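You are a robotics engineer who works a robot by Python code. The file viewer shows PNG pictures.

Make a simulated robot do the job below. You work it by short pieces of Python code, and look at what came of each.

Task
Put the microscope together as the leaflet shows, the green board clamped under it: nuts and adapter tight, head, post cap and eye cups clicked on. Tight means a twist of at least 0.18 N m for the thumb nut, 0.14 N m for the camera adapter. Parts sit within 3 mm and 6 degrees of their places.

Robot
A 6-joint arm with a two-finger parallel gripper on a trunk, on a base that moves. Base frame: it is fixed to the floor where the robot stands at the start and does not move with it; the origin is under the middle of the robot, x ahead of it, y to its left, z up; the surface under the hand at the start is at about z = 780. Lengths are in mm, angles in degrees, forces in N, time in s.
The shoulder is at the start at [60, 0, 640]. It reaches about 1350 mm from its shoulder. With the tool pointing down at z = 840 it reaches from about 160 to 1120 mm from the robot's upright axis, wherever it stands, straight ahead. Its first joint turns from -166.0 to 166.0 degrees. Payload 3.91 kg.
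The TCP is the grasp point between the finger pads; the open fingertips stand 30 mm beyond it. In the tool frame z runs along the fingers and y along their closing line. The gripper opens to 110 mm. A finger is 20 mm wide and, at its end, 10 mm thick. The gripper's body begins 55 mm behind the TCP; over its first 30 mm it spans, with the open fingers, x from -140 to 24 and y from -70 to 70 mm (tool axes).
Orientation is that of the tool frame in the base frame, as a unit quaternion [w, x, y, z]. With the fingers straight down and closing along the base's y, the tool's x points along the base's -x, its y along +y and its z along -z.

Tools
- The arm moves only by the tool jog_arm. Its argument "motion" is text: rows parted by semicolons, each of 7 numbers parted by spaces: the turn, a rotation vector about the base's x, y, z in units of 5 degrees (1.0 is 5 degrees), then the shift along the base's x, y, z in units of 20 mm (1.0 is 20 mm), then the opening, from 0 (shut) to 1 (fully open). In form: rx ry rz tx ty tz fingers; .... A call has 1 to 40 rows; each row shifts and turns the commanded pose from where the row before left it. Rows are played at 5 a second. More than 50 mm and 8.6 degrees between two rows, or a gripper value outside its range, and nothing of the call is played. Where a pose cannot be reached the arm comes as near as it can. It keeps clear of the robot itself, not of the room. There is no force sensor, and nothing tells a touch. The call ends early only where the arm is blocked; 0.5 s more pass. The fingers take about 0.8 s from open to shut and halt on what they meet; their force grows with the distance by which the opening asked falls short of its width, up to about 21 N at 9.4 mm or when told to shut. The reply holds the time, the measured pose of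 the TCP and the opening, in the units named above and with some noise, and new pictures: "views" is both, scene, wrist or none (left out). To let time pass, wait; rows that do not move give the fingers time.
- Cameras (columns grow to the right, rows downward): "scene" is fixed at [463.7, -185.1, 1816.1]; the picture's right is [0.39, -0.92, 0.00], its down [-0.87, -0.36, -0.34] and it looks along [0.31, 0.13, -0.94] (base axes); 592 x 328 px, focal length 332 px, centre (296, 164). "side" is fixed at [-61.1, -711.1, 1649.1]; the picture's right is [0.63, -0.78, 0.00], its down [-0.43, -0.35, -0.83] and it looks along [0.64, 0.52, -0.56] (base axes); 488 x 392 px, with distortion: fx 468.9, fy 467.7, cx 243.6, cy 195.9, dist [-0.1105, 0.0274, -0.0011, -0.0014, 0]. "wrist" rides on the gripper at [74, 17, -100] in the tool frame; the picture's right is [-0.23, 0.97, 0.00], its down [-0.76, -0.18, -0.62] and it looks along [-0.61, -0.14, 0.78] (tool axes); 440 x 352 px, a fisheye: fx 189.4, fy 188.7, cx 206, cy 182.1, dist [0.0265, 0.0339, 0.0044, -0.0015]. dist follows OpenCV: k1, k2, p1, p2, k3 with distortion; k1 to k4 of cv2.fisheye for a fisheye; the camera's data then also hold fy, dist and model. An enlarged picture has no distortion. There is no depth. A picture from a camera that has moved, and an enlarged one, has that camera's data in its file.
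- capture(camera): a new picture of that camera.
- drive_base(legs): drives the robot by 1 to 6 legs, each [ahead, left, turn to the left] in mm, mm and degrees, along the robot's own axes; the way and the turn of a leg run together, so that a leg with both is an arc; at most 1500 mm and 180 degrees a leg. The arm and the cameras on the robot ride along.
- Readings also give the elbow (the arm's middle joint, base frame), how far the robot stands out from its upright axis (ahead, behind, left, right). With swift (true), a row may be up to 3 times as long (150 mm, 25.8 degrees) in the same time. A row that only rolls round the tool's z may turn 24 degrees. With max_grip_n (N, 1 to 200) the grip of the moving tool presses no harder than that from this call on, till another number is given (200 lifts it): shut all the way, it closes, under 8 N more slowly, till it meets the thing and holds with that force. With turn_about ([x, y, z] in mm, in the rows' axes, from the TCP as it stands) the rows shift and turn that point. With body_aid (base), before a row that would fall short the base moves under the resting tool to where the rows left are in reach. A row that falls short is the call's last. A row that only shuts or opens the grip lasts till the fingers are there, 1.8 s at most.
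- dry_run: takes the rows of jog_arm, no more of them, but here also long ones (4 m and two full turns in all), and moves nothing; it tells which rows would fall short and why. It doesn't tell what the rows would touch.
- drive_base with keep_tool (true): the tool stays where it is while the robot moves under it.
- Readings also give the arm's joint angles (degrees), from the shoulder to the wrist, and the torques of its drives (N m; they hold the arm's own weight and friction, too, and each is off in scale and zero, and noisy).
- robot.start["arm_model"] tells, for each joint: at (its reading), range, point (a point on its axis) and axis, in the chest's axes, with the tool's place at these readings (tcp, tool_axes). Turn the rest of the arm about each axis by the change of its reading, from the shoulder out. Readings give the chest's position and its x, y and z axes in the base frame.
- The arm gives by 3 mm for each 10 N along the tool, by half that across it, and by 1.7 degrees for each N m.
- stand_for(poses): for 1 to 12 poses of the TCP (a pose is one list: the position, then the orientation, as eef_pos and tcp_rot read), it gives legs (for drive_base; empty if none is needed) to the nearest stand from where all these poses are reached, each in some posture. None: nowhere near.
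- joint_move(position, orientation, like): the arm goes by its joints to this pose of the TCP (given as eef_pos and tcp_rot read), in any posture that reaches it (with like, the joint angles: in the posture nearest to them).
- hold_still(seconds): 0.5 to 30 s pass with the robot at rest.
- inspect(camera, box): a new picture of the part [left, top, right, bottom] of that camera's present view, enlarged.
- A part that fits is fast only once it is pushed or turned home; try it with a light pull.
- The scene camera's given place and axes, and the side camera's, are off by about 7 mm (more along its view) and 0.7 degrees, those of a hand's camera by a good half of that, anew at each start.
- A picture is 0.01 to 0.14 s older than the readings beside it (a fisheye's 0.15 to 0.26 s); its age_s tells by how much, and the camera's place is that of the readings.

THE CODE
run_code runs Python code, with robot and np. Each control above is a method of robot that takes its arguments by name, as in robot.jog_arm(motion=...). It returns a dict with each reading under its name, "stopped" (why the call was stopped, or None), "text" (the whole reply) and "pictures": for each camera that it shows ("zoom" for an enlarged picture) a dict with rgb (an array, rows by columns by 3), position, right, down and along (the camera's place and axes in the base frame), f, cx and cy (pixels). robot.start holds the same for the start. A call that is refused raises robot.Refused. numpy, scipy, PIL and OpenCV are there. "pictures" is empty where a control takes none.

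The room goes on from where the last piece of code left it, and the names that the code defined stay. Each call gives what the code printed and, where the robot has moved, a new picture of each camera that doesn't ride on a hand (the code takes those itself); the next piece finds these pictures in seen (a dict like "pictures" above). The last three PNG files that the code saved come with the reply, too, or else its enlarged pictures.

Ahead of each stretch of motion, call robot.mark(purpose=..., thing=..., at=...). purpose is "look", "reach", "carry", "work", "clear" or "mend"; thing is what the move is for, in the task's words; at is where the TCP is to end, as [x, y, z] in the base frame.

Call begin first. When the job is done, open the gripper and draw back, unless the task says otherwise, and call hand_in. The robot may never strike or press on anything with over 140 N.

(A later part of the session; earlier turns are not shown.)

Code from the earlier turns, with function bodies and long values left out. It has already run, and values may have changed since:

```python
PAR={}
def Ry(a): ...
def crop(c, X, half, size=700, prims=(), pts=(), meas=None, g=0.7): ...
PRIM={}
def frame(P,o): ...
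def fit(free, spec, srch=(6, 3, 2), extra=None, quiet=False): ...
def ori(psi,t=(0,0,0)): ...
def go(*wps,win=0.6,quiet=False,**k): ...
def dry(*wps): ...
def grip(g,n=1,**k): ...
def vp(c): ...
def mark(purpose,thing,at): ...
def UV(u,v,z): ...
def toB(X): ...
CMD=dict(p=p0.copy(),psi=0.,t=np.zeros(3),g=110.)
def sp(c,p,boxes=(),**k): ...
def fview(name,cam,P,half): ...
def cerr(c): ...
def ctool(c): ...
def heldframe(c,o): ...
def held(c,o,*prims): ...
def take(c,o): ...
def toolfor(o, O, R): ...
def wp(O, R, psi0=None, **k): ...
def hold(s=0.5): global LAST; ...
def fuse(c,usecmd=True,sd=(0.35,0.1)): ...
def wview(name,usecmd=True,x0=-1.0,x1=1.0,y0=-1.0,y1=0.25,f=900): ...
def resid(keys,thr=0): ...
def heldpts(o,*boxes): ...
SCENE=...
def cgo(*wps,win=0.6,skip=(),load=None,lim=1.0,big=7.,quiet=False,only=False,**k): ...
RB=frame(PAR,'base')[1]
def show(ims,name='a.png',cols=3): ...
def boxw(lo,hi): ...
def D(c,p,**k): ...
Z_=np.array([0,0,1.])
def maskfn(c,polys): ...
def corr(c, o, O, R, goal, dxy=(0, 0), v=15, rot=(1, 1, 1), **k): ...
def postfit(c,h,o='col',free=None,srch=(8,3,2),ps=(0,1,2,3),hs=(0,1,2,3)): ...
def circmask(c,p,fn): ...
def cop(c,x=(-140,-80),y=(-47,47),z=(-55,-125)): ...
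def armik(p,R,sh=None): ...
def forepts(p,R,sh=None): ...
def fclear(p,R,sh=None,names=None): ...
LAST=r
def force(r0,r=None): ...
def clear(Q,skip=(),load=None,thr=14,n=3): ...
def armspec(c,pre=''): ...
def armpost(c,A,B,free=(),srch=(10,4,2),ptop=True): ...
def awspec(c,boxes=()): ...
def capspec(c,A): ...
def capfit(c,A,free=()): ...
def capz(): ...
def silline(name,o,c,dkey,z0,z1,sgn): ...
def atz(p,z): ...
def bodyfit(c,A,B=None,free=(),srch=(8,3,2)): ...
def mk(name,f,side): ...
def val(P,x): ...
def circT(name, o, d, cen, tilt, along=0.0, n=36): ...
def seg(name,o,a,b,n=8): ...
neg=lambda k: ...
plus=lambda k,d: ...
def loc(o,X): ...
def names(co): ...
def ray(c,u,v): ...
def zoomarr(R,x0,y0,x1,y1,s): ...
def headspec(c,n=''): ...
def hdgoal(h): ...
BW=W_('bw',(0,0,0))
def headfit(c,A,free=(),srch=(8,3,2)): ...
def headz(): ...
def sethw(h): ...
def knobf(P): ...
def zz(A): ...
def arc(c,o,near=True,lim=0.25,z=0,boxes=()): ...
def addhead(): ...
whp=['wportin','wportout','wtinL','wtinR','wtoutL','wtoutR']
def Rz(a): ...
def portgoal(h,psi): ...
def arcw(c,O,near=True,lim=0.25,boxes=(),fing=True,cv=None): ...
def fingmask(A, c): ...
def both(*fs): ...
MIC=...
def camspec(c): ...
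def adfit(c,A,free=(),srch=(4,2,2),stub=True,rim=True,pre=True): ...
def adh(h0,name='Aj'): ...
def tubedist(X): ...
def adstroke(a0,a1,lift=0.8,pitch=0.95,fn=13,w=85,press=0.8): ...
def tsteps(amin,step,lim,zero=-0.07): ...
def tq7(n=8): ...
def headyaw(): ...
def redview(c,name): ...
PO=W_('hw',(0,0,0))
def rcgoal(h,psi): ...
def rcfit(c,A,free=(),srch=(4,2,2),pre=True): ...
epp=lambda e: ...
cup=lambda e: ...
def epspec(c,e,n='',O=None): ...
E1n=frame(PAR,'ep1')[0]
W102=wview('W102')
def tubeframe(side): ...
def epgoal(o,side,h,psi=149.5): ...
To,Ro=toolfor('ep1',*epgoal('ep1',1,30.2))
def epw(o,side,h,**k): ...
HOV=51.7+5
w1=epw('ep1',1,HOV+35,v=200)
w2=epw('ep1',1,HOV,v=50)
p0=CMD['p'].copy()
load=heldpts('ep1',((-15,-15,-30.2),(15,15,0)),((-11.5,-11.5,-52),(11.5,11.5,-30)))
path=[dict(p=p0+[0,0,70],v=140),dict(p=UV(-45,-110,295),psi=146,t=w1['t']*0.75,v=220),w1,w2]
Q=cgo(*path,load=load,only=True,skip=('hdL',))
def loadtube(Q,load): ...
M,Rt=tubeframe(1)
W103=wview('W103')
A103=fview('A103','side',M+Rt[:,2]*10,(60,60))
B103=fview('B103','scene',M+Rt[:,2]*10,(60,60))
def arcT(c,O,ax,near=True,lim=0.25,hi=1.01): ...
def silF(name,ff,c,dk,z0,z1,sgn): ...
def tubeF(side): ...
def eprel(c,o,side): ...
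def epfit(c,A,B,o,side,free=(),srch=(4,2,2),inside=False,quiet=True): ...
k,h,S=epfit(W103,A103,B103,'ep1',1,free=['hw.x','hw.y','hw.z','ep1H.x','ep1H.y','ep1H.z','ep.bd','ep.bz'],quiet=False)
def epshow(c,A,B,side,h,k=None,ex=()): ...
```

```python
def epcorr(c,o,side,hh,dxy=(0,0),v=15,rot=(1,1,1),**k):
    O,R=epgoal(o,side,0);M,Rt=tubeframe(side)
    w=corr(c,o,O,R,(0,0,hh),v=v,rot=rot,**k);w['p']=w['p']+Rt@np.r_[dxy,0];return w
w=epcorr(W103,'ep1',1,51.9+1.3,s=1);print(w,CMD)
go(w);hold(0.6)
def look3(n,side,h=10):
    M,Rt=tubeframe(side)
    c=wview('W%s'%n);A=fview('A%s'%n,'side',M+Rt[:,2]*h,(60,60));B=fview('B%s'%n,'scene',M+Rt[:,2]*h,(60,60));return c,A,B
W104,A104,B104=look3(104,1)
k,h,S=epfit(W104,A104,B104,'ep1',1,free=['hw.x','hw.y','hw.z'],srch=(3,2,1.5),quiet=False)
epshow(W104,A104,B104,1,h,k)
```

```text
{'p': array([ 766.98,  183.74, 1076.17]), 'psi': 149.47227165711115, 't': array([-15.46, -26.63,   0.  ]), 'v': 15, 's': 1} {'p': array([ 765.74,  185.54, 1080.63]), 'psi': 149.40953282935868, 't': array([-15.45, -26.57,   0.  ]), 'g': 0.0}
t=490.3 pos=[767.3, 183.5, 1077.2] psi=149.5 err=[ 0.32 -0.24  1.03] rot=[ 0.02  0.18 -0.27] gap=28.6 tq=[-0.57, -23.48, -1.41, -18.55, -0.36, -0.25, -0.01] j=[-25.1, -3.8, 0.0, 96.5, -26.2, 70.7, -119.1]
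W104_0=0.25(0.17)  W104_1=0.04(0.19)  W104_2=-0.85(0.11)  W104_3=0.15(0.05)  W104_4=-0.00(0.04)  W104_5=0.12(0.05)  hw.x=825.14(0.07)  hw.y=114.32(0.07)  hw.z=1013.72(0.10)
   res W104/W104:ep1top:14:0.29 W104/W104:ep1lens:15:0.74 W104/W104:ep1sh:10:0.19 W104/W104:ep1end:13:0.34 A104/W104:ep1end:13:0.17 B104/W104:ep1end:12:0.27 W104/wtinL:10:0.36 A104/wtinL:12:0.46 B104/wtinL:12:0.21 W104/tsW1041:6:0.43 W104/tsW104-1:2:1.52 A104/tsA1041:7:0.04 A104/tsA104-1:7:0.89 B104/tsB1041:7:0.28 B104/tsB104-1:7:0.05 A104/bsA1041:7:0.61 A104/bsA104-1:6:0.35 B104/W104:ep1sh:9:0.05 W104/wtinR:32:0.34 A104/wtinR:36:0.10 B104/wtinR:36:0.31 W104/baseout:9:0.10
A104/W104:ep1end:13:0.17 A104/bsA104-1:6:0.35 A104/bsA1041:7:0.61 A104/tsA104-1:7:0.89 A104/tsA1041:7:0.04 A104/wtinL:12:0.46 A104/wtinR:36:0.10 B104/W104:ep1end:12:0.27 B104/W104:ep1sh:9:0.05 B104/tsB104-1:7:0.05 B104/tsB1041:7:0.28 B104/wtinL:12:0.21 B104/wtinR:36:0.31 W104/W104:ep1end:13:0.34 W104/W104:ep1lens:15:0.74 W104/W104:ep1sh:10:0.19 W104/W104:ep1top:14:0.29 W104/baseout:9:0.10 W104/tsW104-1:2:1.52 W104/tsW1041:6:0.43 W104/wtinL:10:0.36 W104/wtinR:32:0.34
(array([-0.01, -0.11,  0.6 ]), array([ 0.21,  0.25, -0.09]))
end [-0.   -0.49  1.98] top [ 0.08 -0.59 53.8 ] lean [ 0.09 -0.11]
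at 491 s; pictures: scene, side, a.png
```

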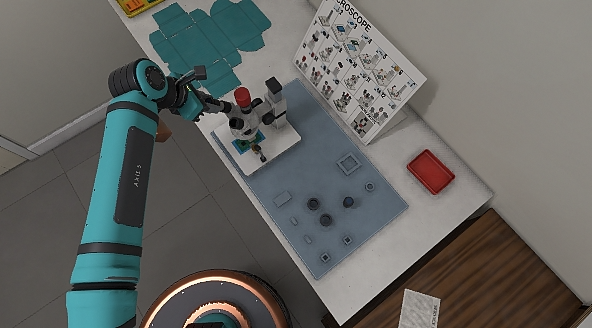

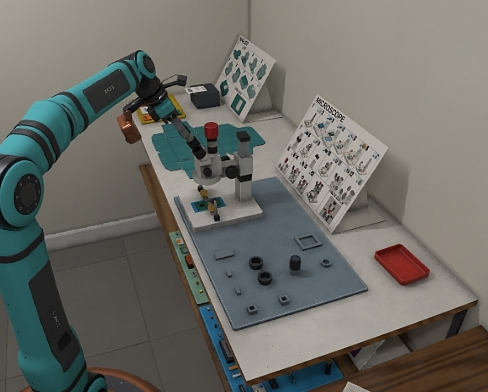

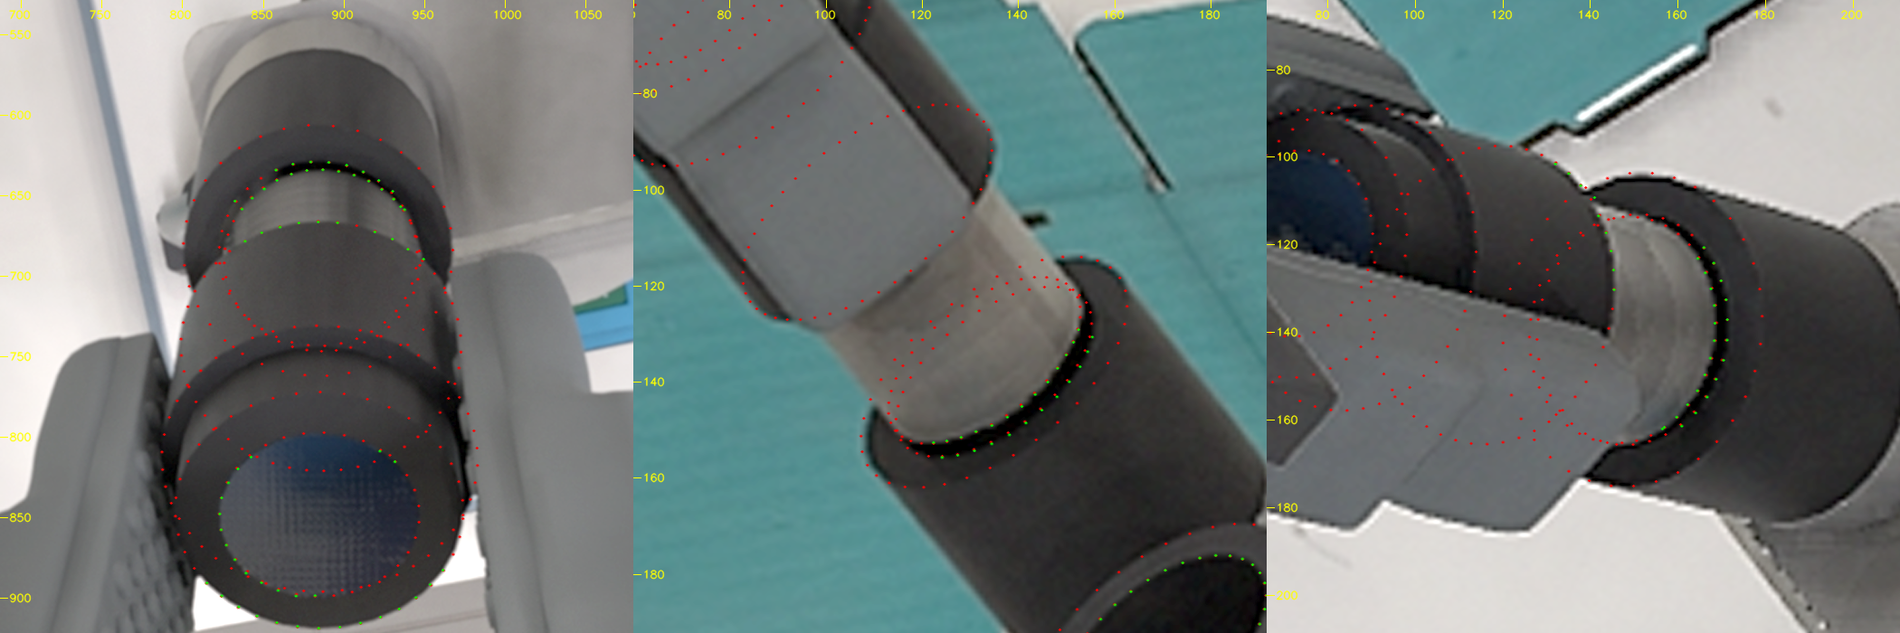

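```python
r0=dict(LAST)
M,Rt=tubeframe(1)
pA=CMD['p']+Rt@np.array([0,0.35,-1.0]);pB=CMD['p']+Rt@np.array([0,0.35,-5.0])
go(dict(p=pA,v=6),dict(p=pB,v=8));hold(0.5)
print(force(r0))
W105,A105,B105=look3(105,1)
k,h,S=epfit(W105,A105,B105,'ep1',1,free=['hw.x','hw.y','hw.z'],srch=(4,2,1.5),inside=True)
epshow(W105,A105,B105,1,h,k)
```

```text
t=492.4 pos=[770.9, 181.4, 1073.1] psi=149.5 err=[ 1.55 -1.36  1.24] rot=[ 0.02  0.18 -0.27] gap=28.6 tq=[-0.22, -23.16, -1.04, -18.43, -0.38, -0.35, -0.1] j=[-24.9, -3.6, 0.0, 96.7, -26.2, 70.2, -119.1]
[-0.26  0.14]
A105/bsA105-1:6:0.19 A105/bsA1051:6:0.52 A105/tsA105-1:7:0.89 A105/tsA1051:7:0.08 A105/wtinR:36:0.22 B105/W105:ep1sh:9:0.40 B105/tsB105-1:7:0.04 B105/tsB1051:7:0.26 B105/wtinR:36:0.25 W105/W105:ep1lens:15:0.64 W105/W105:ep1sh:4:0.15 W105/W105:ep1top:14:0.31 W105/baseout:7:0.06 W105/tsW105-1:3:1.10 W105/tsW1051:6:0.58 W105/wtinR:33:0.30
(array([ 0.61, -0.28,  0.61]), array([ 0.24,  0.25, -0.25]))
end [ 0.52 -0.   -3.48] top [ 0.61 -0.05 48.34] lean [ 0.1  -0.05]
at 493 s; pictures: scene, side, a.png
```

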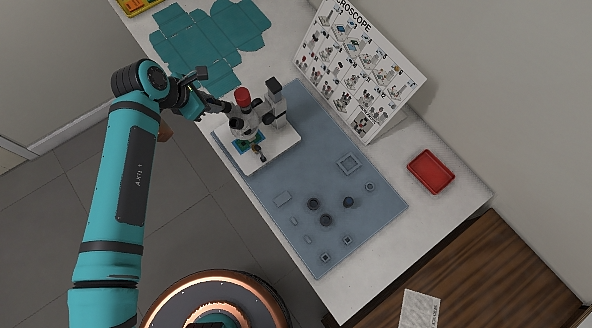

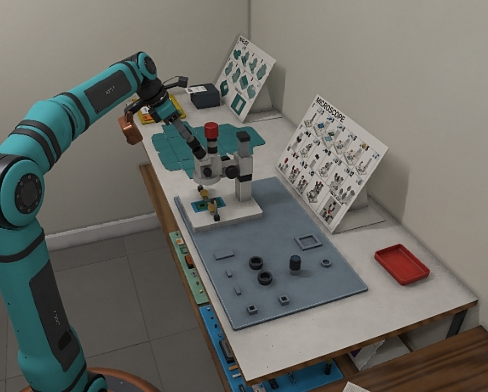

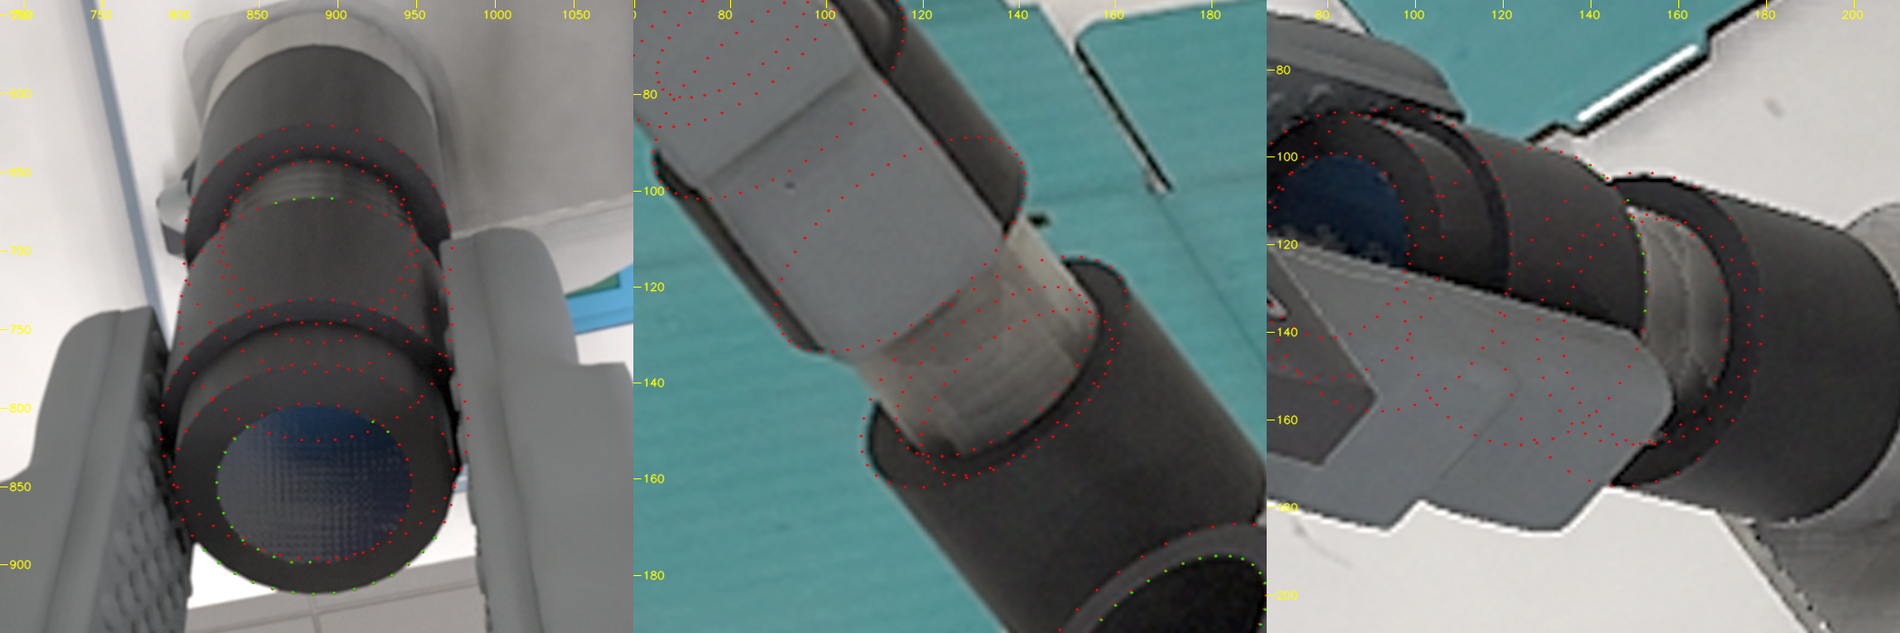

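```python
pC=CMD['p']+Rt@np.array([-0.35,0,-18.6])
go(dict(p=pC,v=18));hold(0.5)
print(force(r0))
W106,A106,B106=look3(106,1,20)
def seatfit(c,A,B,o,side,free=()):
    fuse(c,usecmd=False,sd=(1.5,0.12));h=held(c,o,*epp(o));n=c['name']+':'+o
    M,Rt=tubeframe(side);ax=Rt[:,2];Oh,Rh=heldframe(c,o)(PAR);hfn=heldframe(c,o);s2='R' if side>0 else 'L'
    S=[D(c,n+'top',keep=arcT(c,Oh,ax,False,0.5),thr=4),D(c,n+'lens',thr=4),D(B,n+'lens',keep=fingmask(B,c),thr=3),D(B,n+'sh0',keep=both(arcT(B,Oh,ax,True,0.0),fingmask(B,c)),thr=3),
       sp(c,'baseout',MIC,sides=[1,2,3],pol=-1,thr=4),D(c,'wportbase',keep=arcw(c,PO,lim=0.4,fing=False),pol=1,thr=4)]
    if side>0:S+=[D(c,'wtinR',thr=2)]
    for v in(c,):
        for sg in(1,-1): S.append(D(v,silF(f'ts{v["name"]}{sg}',tubeF(side),v,'hd.to',-4,-14,sg),thr=6))
    k=fit(vp(c)+list(free),S,srch=(5,3,2),quiet=True);resid(k);print(cerr(c));eprel(c,o,side);return k,h
k,h=seatfit(W106,A106,B106,'ep1',1)
epshow(W106,A106,B106,1,h,k)
```

```text
t=494.9 pos=[777.4, 176.3, 1057.0] psi=149.5 err=[ 0.16 -1.88  1.35] rot=[ 0.13  0.15 -0.24] gap=28.6 tq=[-0.54, -23.59, -1.53, -17.94, -0.19, 0.0, -0.06] j=[-24.1, -3.2, 0.0, 97.9, -26.3, 68.4, -119.0]
[-1.4   0.34]
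B106/W106:ep1lens:14:0.07 B106/W106:ep1sh0:11:0.16 W106/W106:ep1lens:16:0.75 W106/W106:ep1top:14:0.41 W106/baseout:6:0.06 W106/tsW106-1:6:0.21 W106/wportbase:3:0.99 W106/wtinR:6:1.36
(array([-1.11, -1.06,  2.48]), array([ 0.07,  0.11, -0.19]))
end [  0.38  -1.58 -19.91] top [ 0.29 -1.6  31.91] lean [-0.1  -0.02]
at 495 s; pictures: scene, side, a.png
```

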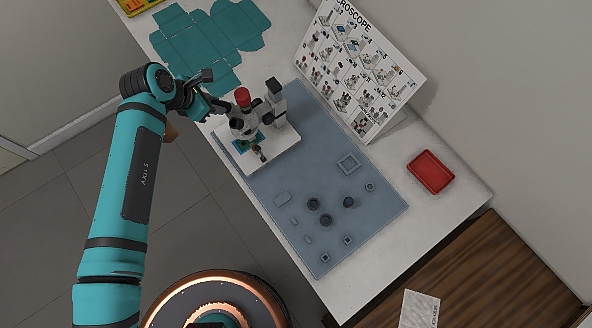

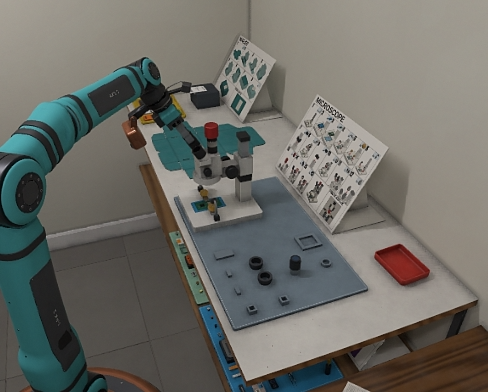

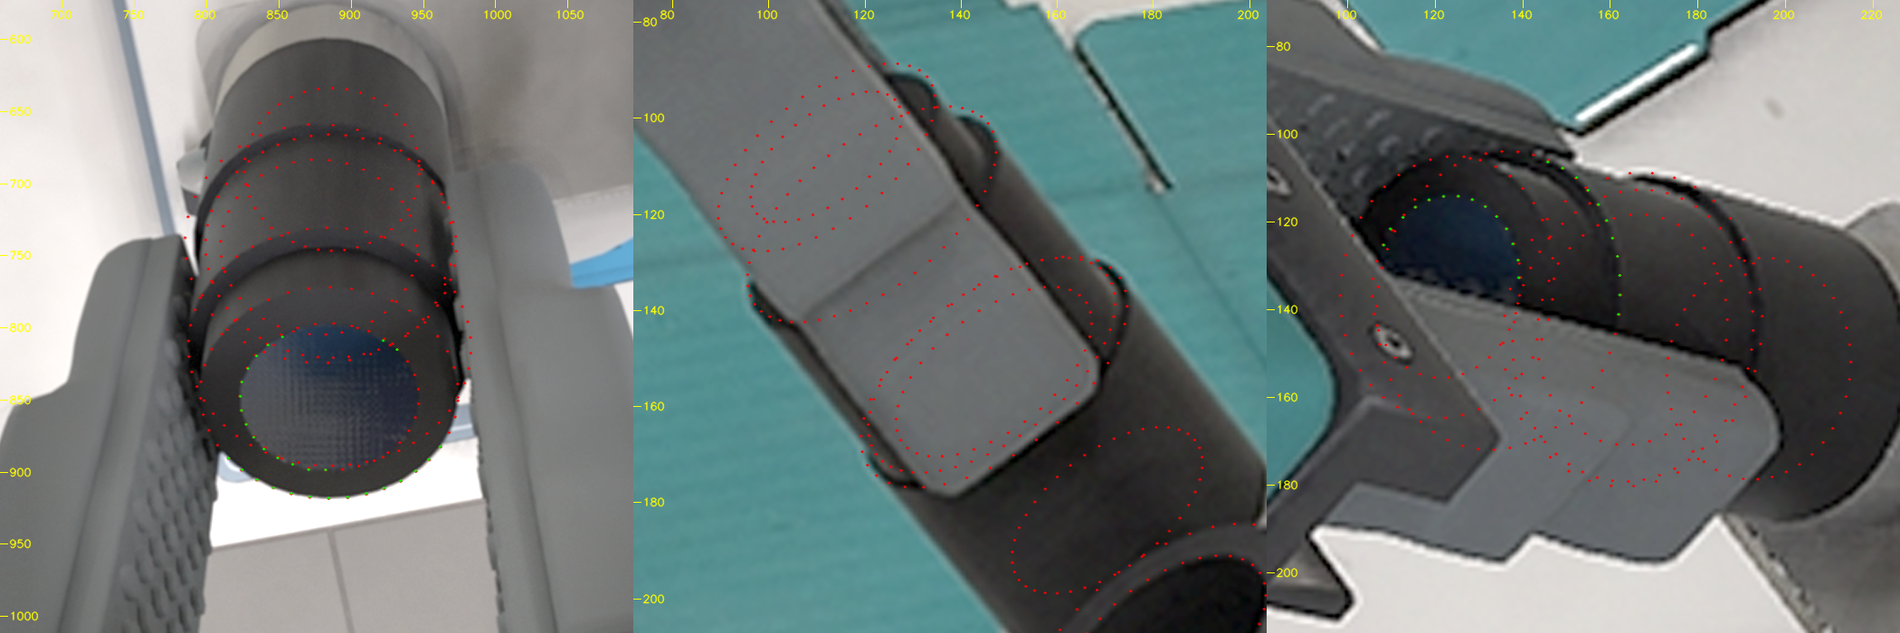

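```python
print((np.array(LAST['eef_pos'])-M)@Rt, (CMD['p']-M)@Rt)
show([crop(W106,M+Rt[:,2]*10,28,g=0.5),crop(A106,M+Rt[:,2]*8,28,g=0.5),crop(B106,M+Rt[:,2]*8,28,g=0.5)],'a.png',3)
```

```text
[ 0.75 -1.63 35.19] [-0.87 -0.11 35.03]
at 495 s; pictures: a.png
```

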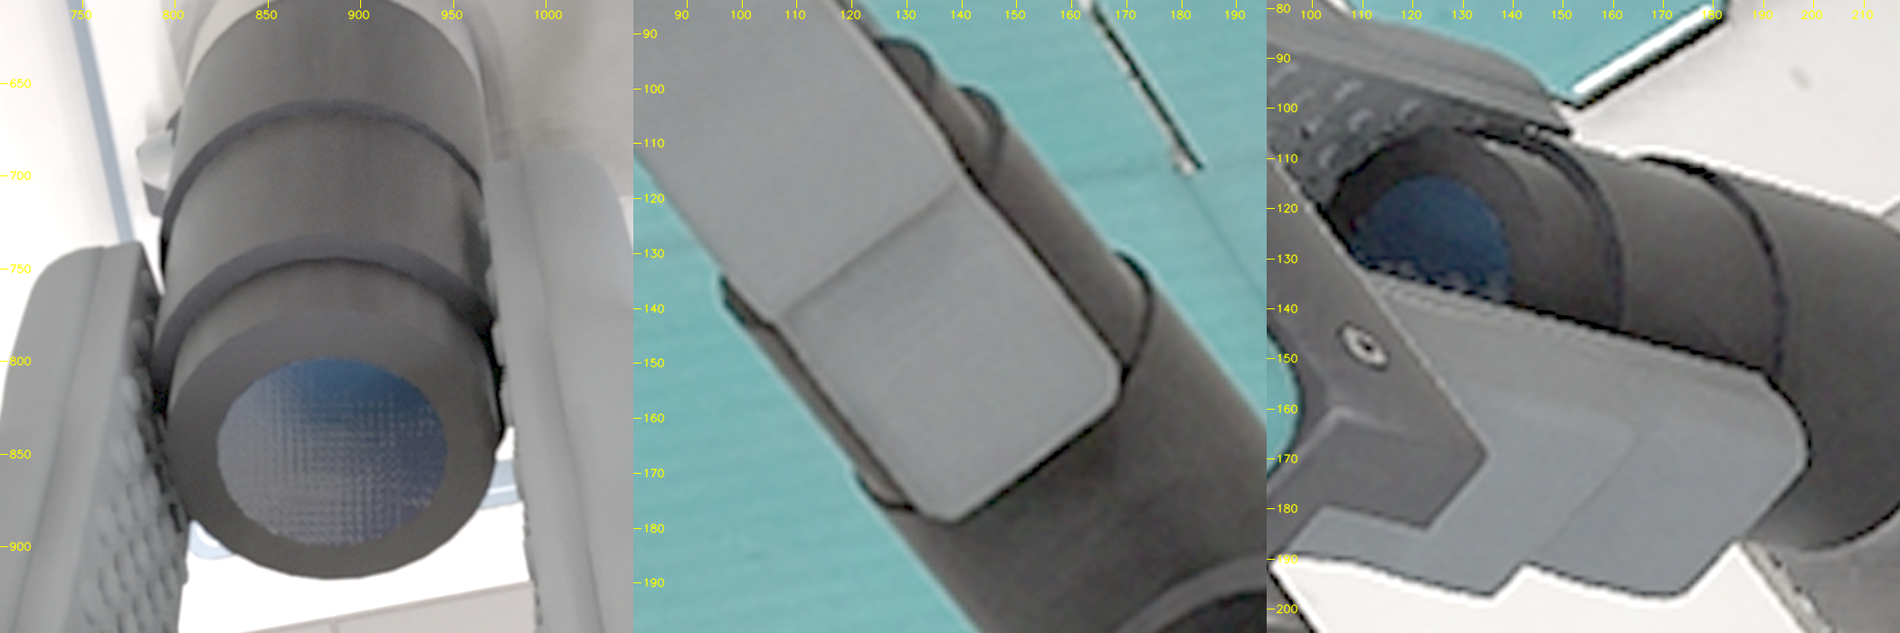

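```python
p0=CMD['p'].copy();t0=CMD['t'].copy();ax=Rt[:,2]
mark('clear','eyepiece',p0+ax*50)
grip(42,2)
def addep(side,hh=30.2,r=15,name=None):
    M,Rt=tubeframe(side);o=toB(M);Rl=RB.T@Rt
    SCENE[name or ('epL' if side>0 else 'epR')]=([-r,-r,0],[r,r,hh],o,Rl)
addep(1)
E2=frame(PAR,'ep2')[0]
hov=E2+[-0.4,0.6,30.9+10]
path=[dict(p=p0+ax*52,v=110),dict(p=UV(-55,-120,300),psi=146,t=t0*0.7,v=220),dict(p=hov+[0,0,60],psi=140,t=np.zeros(3),g=44,v=220),dict(p=hov,v=110)]
Q=cgo(*path,only=True)
print(np.round([toB(q[:3]) for q in Q],0)[:10])
```

```text
t=496.2 pos=[777.6, 177.2, 1056.4] psi=149.5 err=[ 0.36 -0.98  0.75] rot=[ 0.13  0.15 -0.24] gap=42.3 tq=[-0.57, -22.96, -1.31, -18.45, -0.27, -0.16, -0.12] j=[-24.1, -3.2, 0.0, 97.9, -26.3, 68.4, -119.0]
clearance (20 rows): fingers-epL 4.4@2.7, fingers-hdL 4.9@0.3, fingers-ep2 13.0@20.0
forearm (189.1, 'hdR')
[[ -55.   30.  252.]
 [ -60.   30.  261.]
 [ -68.   28.  275.]
 [ -72.   13.  287.]
 [ -71.  -15.  295.]
 [ -65.  -55.  297.]
 [ -56.  -95.  295.]
 [ -42. -131.  286.]
 [ -23. -162.  270.]
 [  -0. -192.  250.]]
at 496 s; pictures: scene, side
```

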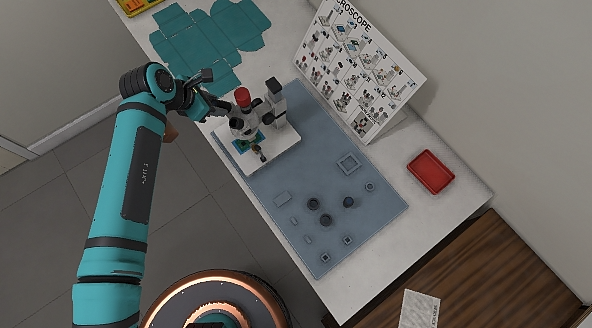

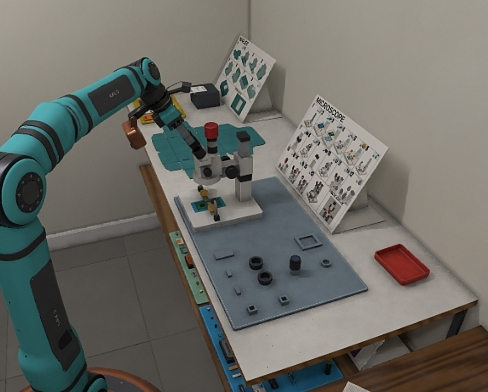

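```python
path=[dict(p=p0+ax*62,v=110),dict(p=UV(-60,-120,305),psi=146,t=t0*0.7,v=220),dict(p=hov+[0,0,60],psi=140,t=np.zeros(3),g=44,v=220),dict(p=hov,v=110)]
mark('reach','eyepiece',E2+[0,0,5])
cgo(*path)
hold(0.5)
W107=wview('W107');fuse(W107,usecmd=False)
k=fit(['ep2.x','ep2.y'],epspec(W107,'ep2'),srch=(8,3,2));resid(k)
E2n=frame(PAR,'ep2')[0];Tc,Rc=ctool(W107);print(E2n,Tc,Rc.T@(E2n-Tc))
A107=fview('A107','side',BW+40*Z_,(90,90));B107=fview('B107','scene',BW+40*Z_,(90,90))
Mc=frame(PAR,'hw')[0]+RB@[-40,0,15]
show([crop(W107,E2+[0,0,-15],40,prims=epp('ep2')),crop(A107,Mc,70,prims=whp+['whblock','whplate']),crop(B107,Mc,70,prims=whp+['whblock','whplate'])],'a.png',3)
```

```text
clearance (20 rows): fingers-hdL 4.9@0.3, fingers-epL 5.8@2.3, fingers-ep2 13.0@20.0
forearm (189.2, 'hdR')
t=501.5 pos=[735.6, -249.2, 878.7] psi=140.0 err=[ 1.46 -1.91 -1.01] rot=[ 0.04  0.11 -0.13] gap=43.5 tq=[-1.09, -30.15, -1.68, -17.78, 0.25, 0.41, -0.06] j=[23.9, 3.6, 0.0, 106.2, 0.1, 70.2, -163.9]
ep2.x=734.89(0.03)  ep2.y=-247.96(0.03)
   res W107/ep2top:11:0.12 W107/ep2top:11:0.12 W107/ep2sh:18:0.28 W107/ep2lens:30:0.96
W107/ep2lens:30:0.96 W107/ep2sh:18:0.28 W107/ep2top:11:0.12 W107/ep2top:11:0.12
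[ 734.89 -247.96  838.81] [ 734.52 -249.26  880.22] [-0.47 -1.26 41.42]
at 502 s; pictures: scene, side, a.png
```

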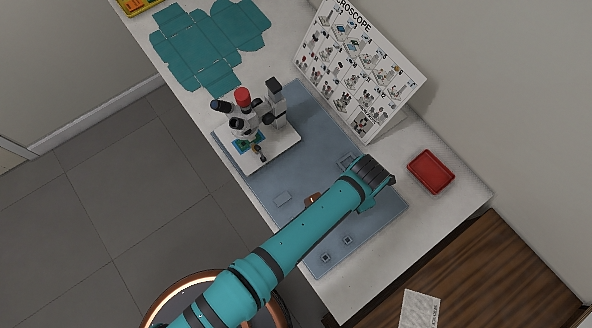

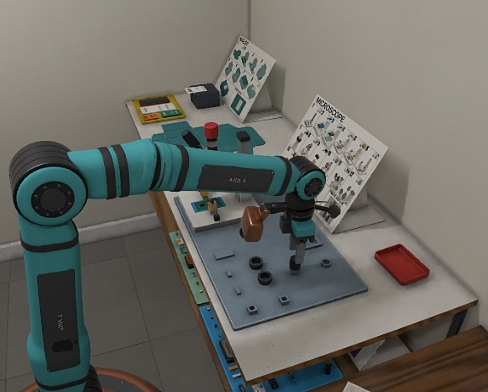

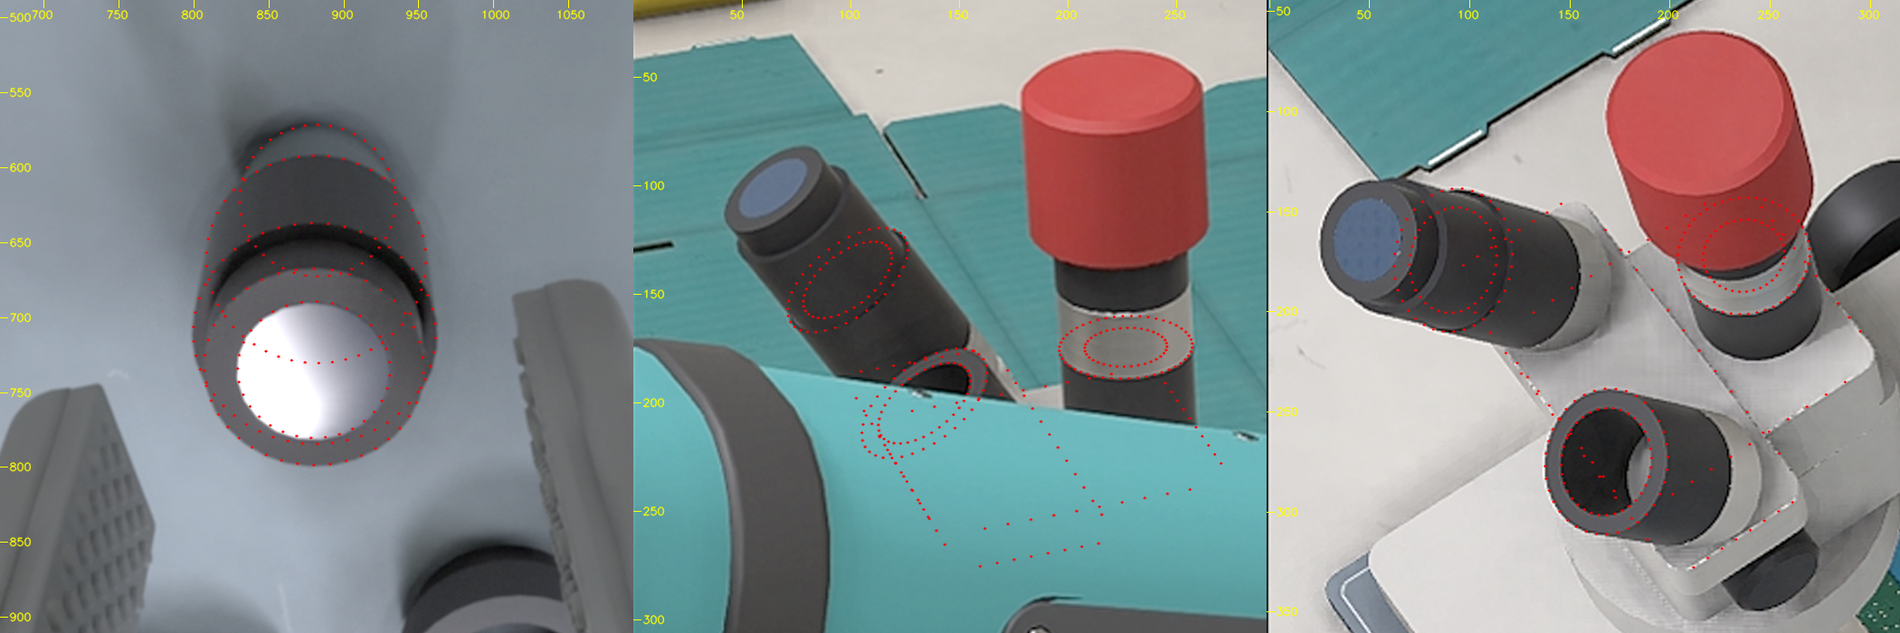

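```python
tgt=CMD['p']+(E2n+[0,0,4.7]-Tc)
cgo(dict(p=atz(tgt,tgt[2]+22),g=40,v=60),dict(p=tgt,v=60),skip=('ep2',))
grip(0,2)
hold(0.5)
W108=wview('W108');fuse(W108,usecmd=False)
PAR['ep2.z']=838.7
k=fit(['ep2.x','ep2.y'],epspec(W108,'ep2')[:2]+epspec(W108,'ep2')[3:]+[D(W108,'ep2sh',keep=arcw(W108,E2n,True,0.6,fing=False),pol=1,thr=4),D(W108,'ep2end',keep=arcw(W108,E2n,True,0.6,fing=False),pol=-1,thr=3)],srch=(6,3,2));resid(k)
take(W108,'ep2');print({k:round(float(v),2) for k,v in PAR.items() if k.startswith('ep2H')})
SCENE.pop('ep2',None)
show([crop(W108,E2+[0,0,-15],35,prims=epp('ep2')),crop(W108,E2+[0,0,-15],35)],'a.png',2)
HOV=51.8+4
w1=epw('ep2',-1,HOV+35,v=200);w2=epw('ep2',-1,HOV,v=50)
p0=CMD['p'].copy()
load=heldpts('ep2',((-15,-15,-30.2),(15,15,0)),((-11.5,-11.5,-52),(11.5,11.5,-30)))
path=[dict(p=p0+[0,0,70],v=140),dict(p=UV(-45,-150,285),psi=146,t=w1['t']*0.75,v=220),w1,w2]
Q=cgo(*path,load=load,only=True,skip=('hdR',));print(loadtube(Q,load));dry(*path)
```

```text
clearance (7 rows): 
forearm (191.8, 'ep2')
t=503.7 pos=[734.7, -247.7, 844.3] psi=140.0 err=[ 0.19 -1.72  1.31] rot=[ 0.19  0.18 -0.13] gap=40.8 tq=[-1.09, -29.9, -1.46, -16.66, 0.33, 0.29, -0.18] j=[23.6, 4.5, 0.0, 109.0, 0.1, 66.5, -163.6]
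t=504.4 pos=[735.1, -247.6, 844.3] psi=140.0 err=[ 0.59 -1.62  1.31] rot=[-0.03  0.25  0.01] gap=28.5 tq=[-1.66, -29.34, -0.39, -16.97, 0.33, 0.31, -0.04] j=[23.6, 4.6, 0.0, 108.9, 0.1, 66.7, -163.6]
ep2.x=734.59(0.03)  ep2.y=-247.42(0.03)
   res W108/ep2top:3:0.88 W108/ep2top:3:0.88 W108/ep2lens:18:0.47 W108/ep2sh:12:0.65 W108/ep2end:8:0.92
W108/ep2end:8:0.92 W108/ep2lens:18:0.47 W108/ep2sh:12:0.65 W108/ep2top:3:0.88 W108/ep2top:3:0.88
{'ep2H.x': -0.39, 'ep2H.y': -0.06, 'ep2H.z': -5.37, 'ep2H.a': -139.99, 'ep2H.p': -0.31, 'ep2H.r': -0.06}
clearance (20 rows): load-mat 1.7@0.3
forearm (218.2, 'hdR')
[291.5, 292.3, 292.8, 285.6, 268.8, 242.6, 214.5, 186.3, 158.2, 130.0, 100.8, 72.6, 42.4, 29.0, 31.6, 28.2, 19.1, 11.2, 6.3, 4.6]
every row is in reach
at 505 s; pictures: scene, side, a.png
```

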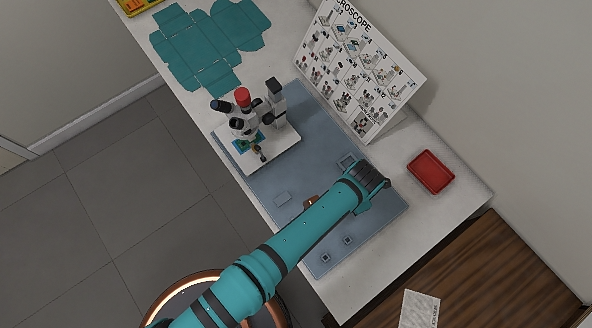

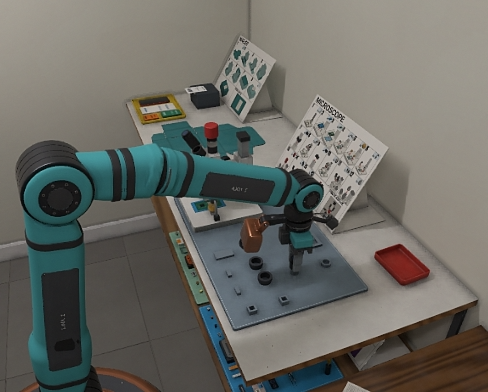

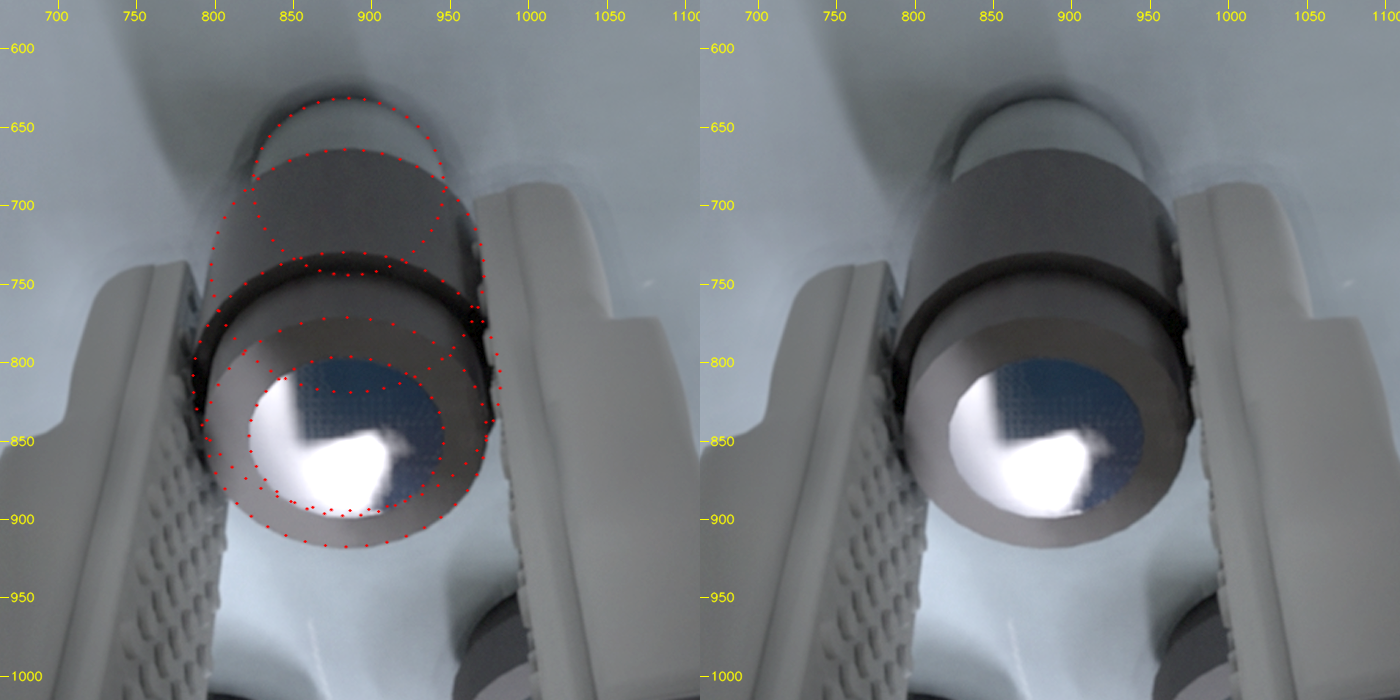

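```python
M,Rt=tubeframe(-1)
for w in(w1,w2): w['p']=w['p']+Rt@np.array([-0.4,-0.3,-0.5])
mark('carry','eyepiece',epw('ep2',-1,30.2)['p'])
cgo(*path,load=load,skip=('hdR',))
hold(0.6)
W109,A109,B109=look3(109,-1)
k,h,S=epfit(W109,A109,B109,'ep2',-1,free=['hw.x','hw.y','hw.z','ep2H.x','ep2H.y','ep2H.z'],srch=(5,3,2),quiet=False)
epshow(W109,A109,B109,-1,h,k)
```

```text
clearance (20 rows): load-mat 1.7@0.3
forearm (217.9, 'hdR')
t=509.9 pos=[733.7, 132.5, 1077.5] psi=149.4 err=[-0.66  0.84 -0.97] rot=[ 0.09  0.3  -0.16] gap=28.5 tq=[-0.66, -18.49, -1.11, -18.2, -0.27, -0.28, -0.02] j=[-21.3, -8.5, 0.0, 100.7, -24.7, 69.7, -123.1]
W109_0=-0.14(0.30)  W109_1=0.19(0.23)  W109_2=1.64(0.18)  W109_3=0.10(0.06)  W109_4=-0.09(0.09)  W109_5=0.02(0.05)  hw.x=825.07(0.09)  hw.y=114.50(0.09)  hw.z=1013.68(0.14)  ep2H.x=-0.71(0.06)  ep2H.y=0.01(0.03)  ep2H.z=-4.83(0.11)
   res W109/W109:ep2top:12:0.20 W109/W109:ep2lens:17:0.44 W109/W109:ep2sh:13:0.33 W109/W109:ep2end:13:0.23 A109/W109:ep2end:13:0.11 B109/W109:ep2end:14:0.40 W109/wtinR:9:0.24 A109/wtinR:12:0.04 B109/wtinR:12:0.16 W109/tsW1091:6:0.44 W109/tsW109-1:6:0.50 A109/tsA1091:7:0.09 A109/tsA109-1:7:0.43 B109/tsB1091:7:0.29 B109/tsB109-1:7:0.17 A109/bsA1091:7:0.21 A109/bsA109-1:5:0.10 B109/W109:ep2sh:11:0.07 W109/baseout:17:0.03
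A109/W109:ep2end:13:0.11 A109/bsA109-1:5:0.10 A109/bsA1091:7:0.21 A109/tsA109-1:7:0.43 A109/tsA1091:7:0.09 A109/wtinR:12:0.04 B109/W109:ep2end:14:0.40 B109/W109:ep2sh:11:0.07 B109/tsB109-1:7:0.17 B109/tsB1091:7:0.29 B109/wtinR:12:0.16 W109/W109:ep2end:13:0.23 W109/W109:ep2lens:17:0.44 W109/W109:ep2sh:13:0.33 W109/W109:ep2top:12:0.20 W109/baseout:17:0.03 W109/tsW109-1:6:0.50 W109/tsW1091:6:0.44 W109/wtinR:9:0.24
(array([-0.52,  0.89,  0.5 ]), array([ 0.19,  0.21, -0.05]))
end [-0.58  0.64  5.84] top [-0.49  0.54 57.66] lean [ 0.1  -0.11]
at 511 s; pictures: scene, side, a.png
```

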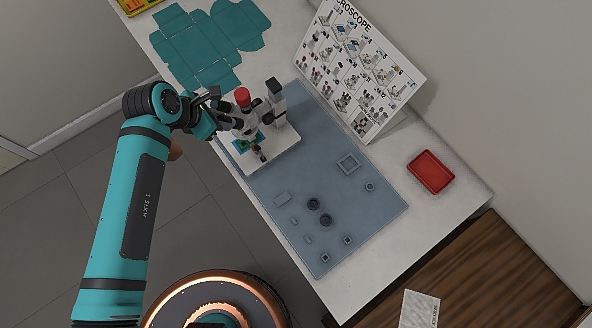

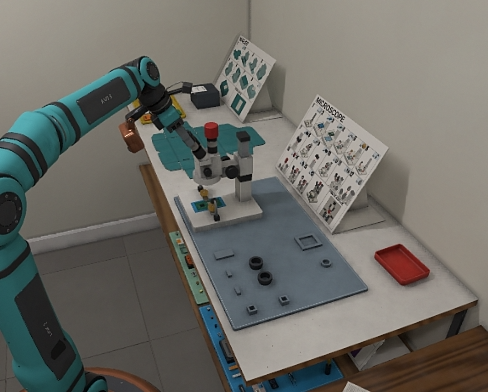

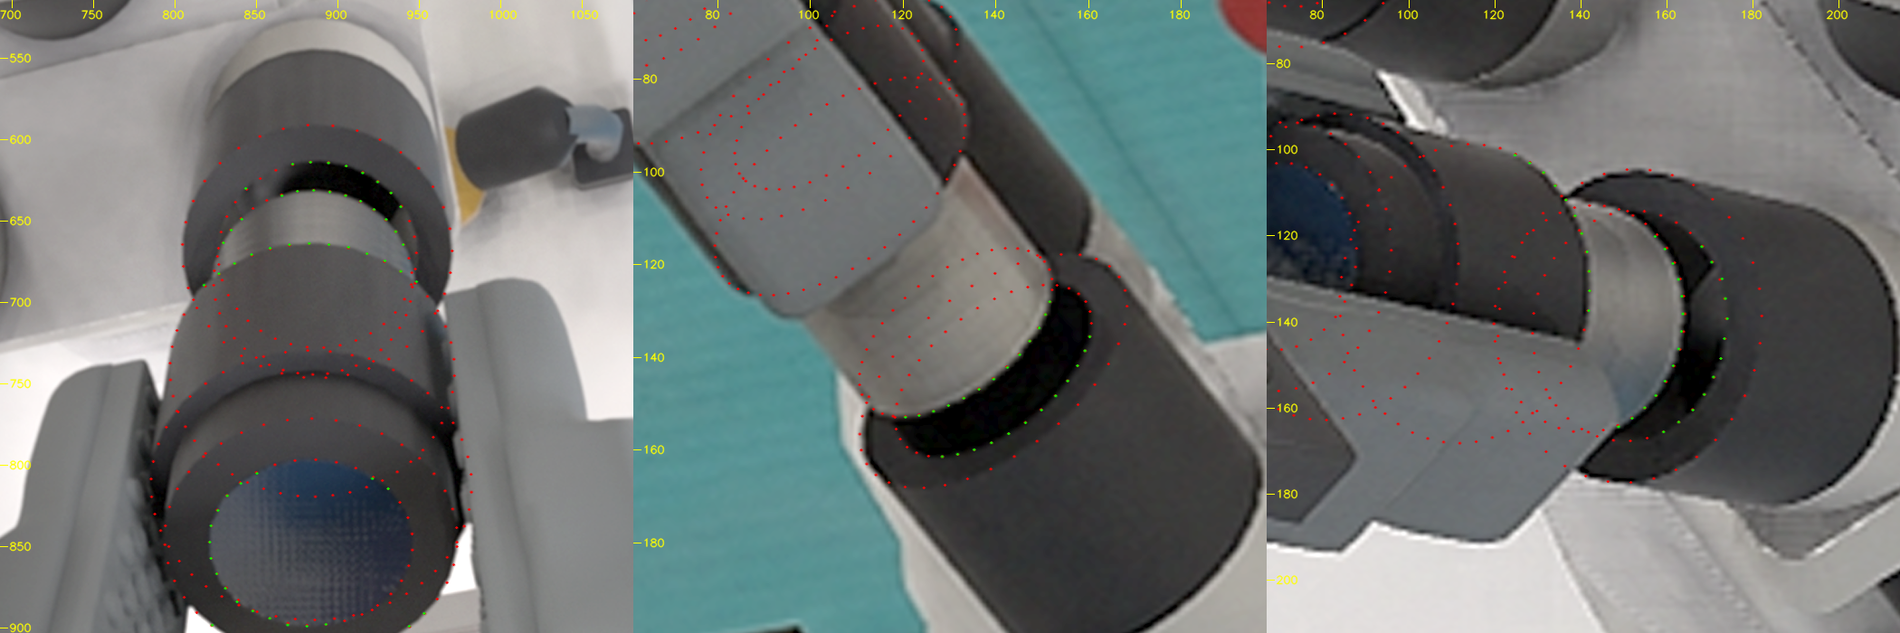

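```python
M,Rt=tubeframe(-1)
w=epcorr(W109,'ep2',-1,51.8+1.0,dxy=(-0.15,0.3),s=1)
go(w);hold(0.6)
W110,A110,B110=look3(110,-1)
k,h,S=epfit(W110,A110,B110,'ep2',-1,free=['hw.x','hw.y','hw.z'],srch=(3,2,1.5),quiet=True)
epshow(W110,A110,B110,-1,h,k)
```

```text
t=512.0 pos=[736.1, 129.4, 1075.2] psi=149.5 err=[-0.51 -0.67  0.75] rot=[-0.02  0.16 -0.15] gap=28.5 tq=[-1.22, -19.11, -1.18, -18.25, -0.31, -0.24, -0.04] j=[-21.1, -8.3, 0.0, 101.0, -25.2, 69.3, -123.1]
A110/W110:ep2end:13:0.14 A110/bsA110-1:5:1.01 A110/bsA1101:7:0.18 A110/tsA110-1:7:0.13 A110/tsA1101:7:0.19 A110/wtinR:13:0.17 B110/W110:ep2end:14:0.28 B110/W110:ep2sh:10:0.19 B110/tsB110-1:7:0.03 B110/tsB1101:7:0.47 B110/wtinR:13:0.45 W110/W110:ep2end:8:1.08 W110/W110:ep2lens:15:0.44 W110/W110:ep2sh:7:0.20 W110/W110:ep2top:13:0.28 W110/baseout:17:0.04 W110/tsW110-1:4:0.97 W110/tsW1101:5:0.22 W110/wtinR:11:0.29
(array([-0.12,  0.26,  0.77]), array([-0.04,  0.18, -0.13]))
end [ 0.56 -0.08 -0.05] top [ 0.43  0.1  51.77] lean [-0.14  0.19]
at 513 s; pictures: scene, side, a.png
```

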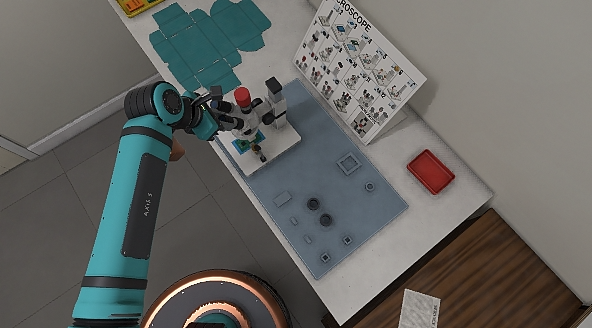

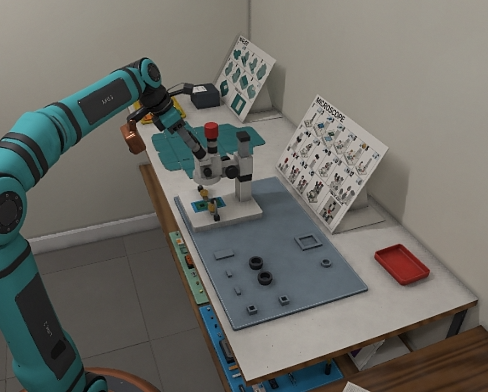

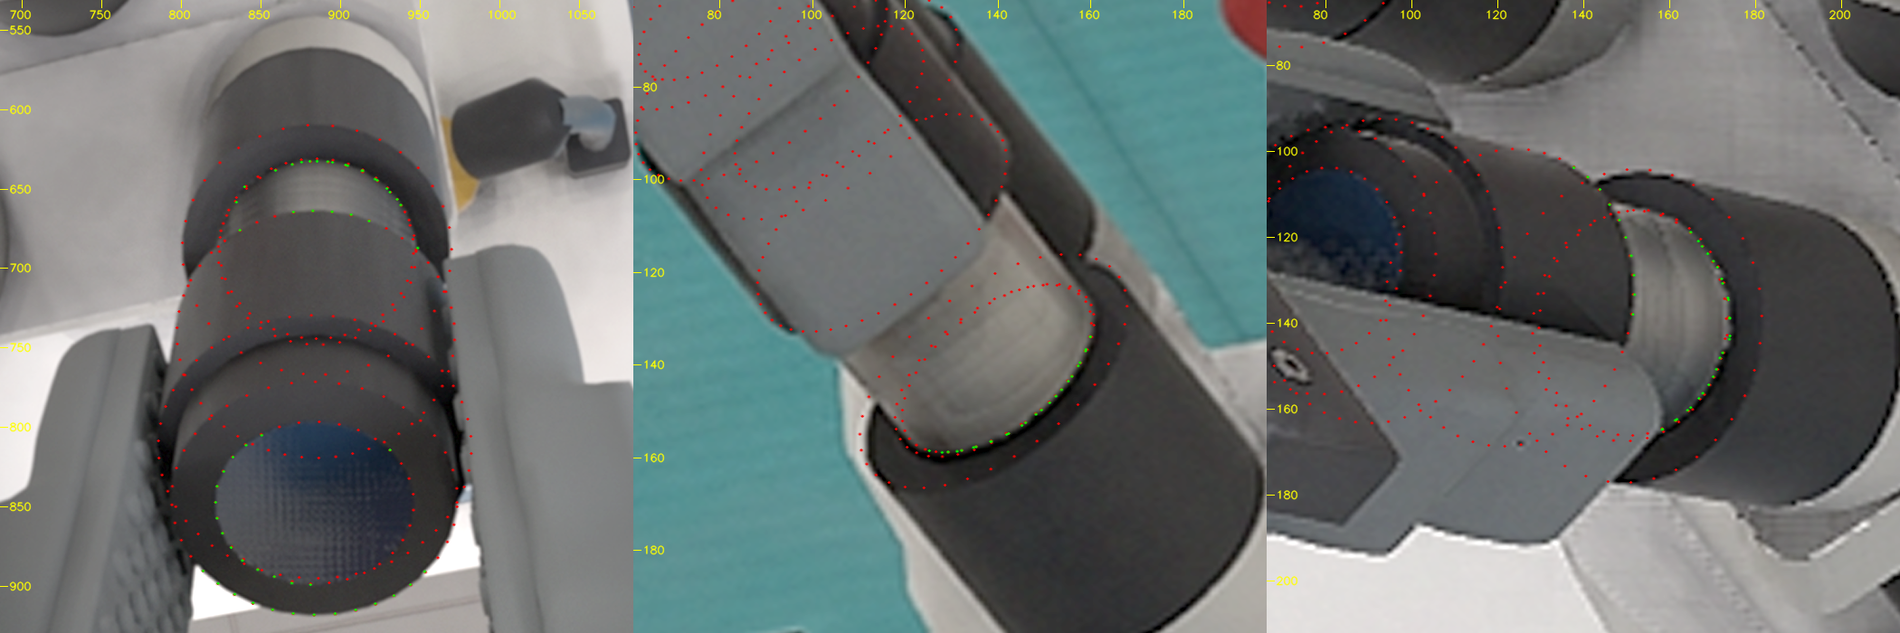

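```python
PAR.update({'hw.x':825.07,'hw.y':114.50,'hw.z':1013.68})
S2=[s for s in S if not s[1].startswith('wtin')]+[D(W110,'wtoutR',keep=arcT(W110,M,Rt[:,2],True,0.3),thr=2)]
k=fit(vp(W110),S2,srch=(3,2,1.5),quiet=True);resid(k);eprel(W110,'ep2',-1)
show([crop(W110,M+Rt[:,2]*3,22,g=0.5,prims=['wtinR','wtoutR','W110:ep2end']),crop(A110,M+Rt[:,2]*3,22,g=0.5,prims=['wtinR','wtoutR','W110:ep2end']),crop(B110,M+Rt[:,2]*3,22,g=0.5,prims=['wtinR','wtoutR','W110:ep2end']),crop(W110,M+Rt[:,2]*3,22,g=0.5),crop(A110,M+Rt[:,2]*3,22,g=0.5),crop(B110,M+Rt[:,2]*3,22,g=0.5)],'a.png',3)
```

```text
A110/W110:ep2end:13:0.13 A110/bsA110-1:5:1.19 A110/bsA1101:7:0.06 A110/tsA110-1:7:0.40 A110/tsA1101:7:0.04 B110/W110:ep2end:14:0.34 B110/W110:ep2sh:10:0.13 B110/tsB110-1:7:0.08 B110/tsB1101:7:0.41 W110/W110:ep2end:8:1.07 W110/W110:ep2lens:15:0.44 W110/W110:ep2sh:7:0.20 W110/W110:ep2top:13:0.28 W110/baseout:17:0.04 W110/tsW110-1:4:0.36 W110/tsW1101:5:0.30 W110/wtoutR:11:0.22
end [ 0.79 -0.22  0.86] top [ 0.62 -0.05 52.67] lean [-0.19  0.19]
at 513 s; pictures: a.png
```

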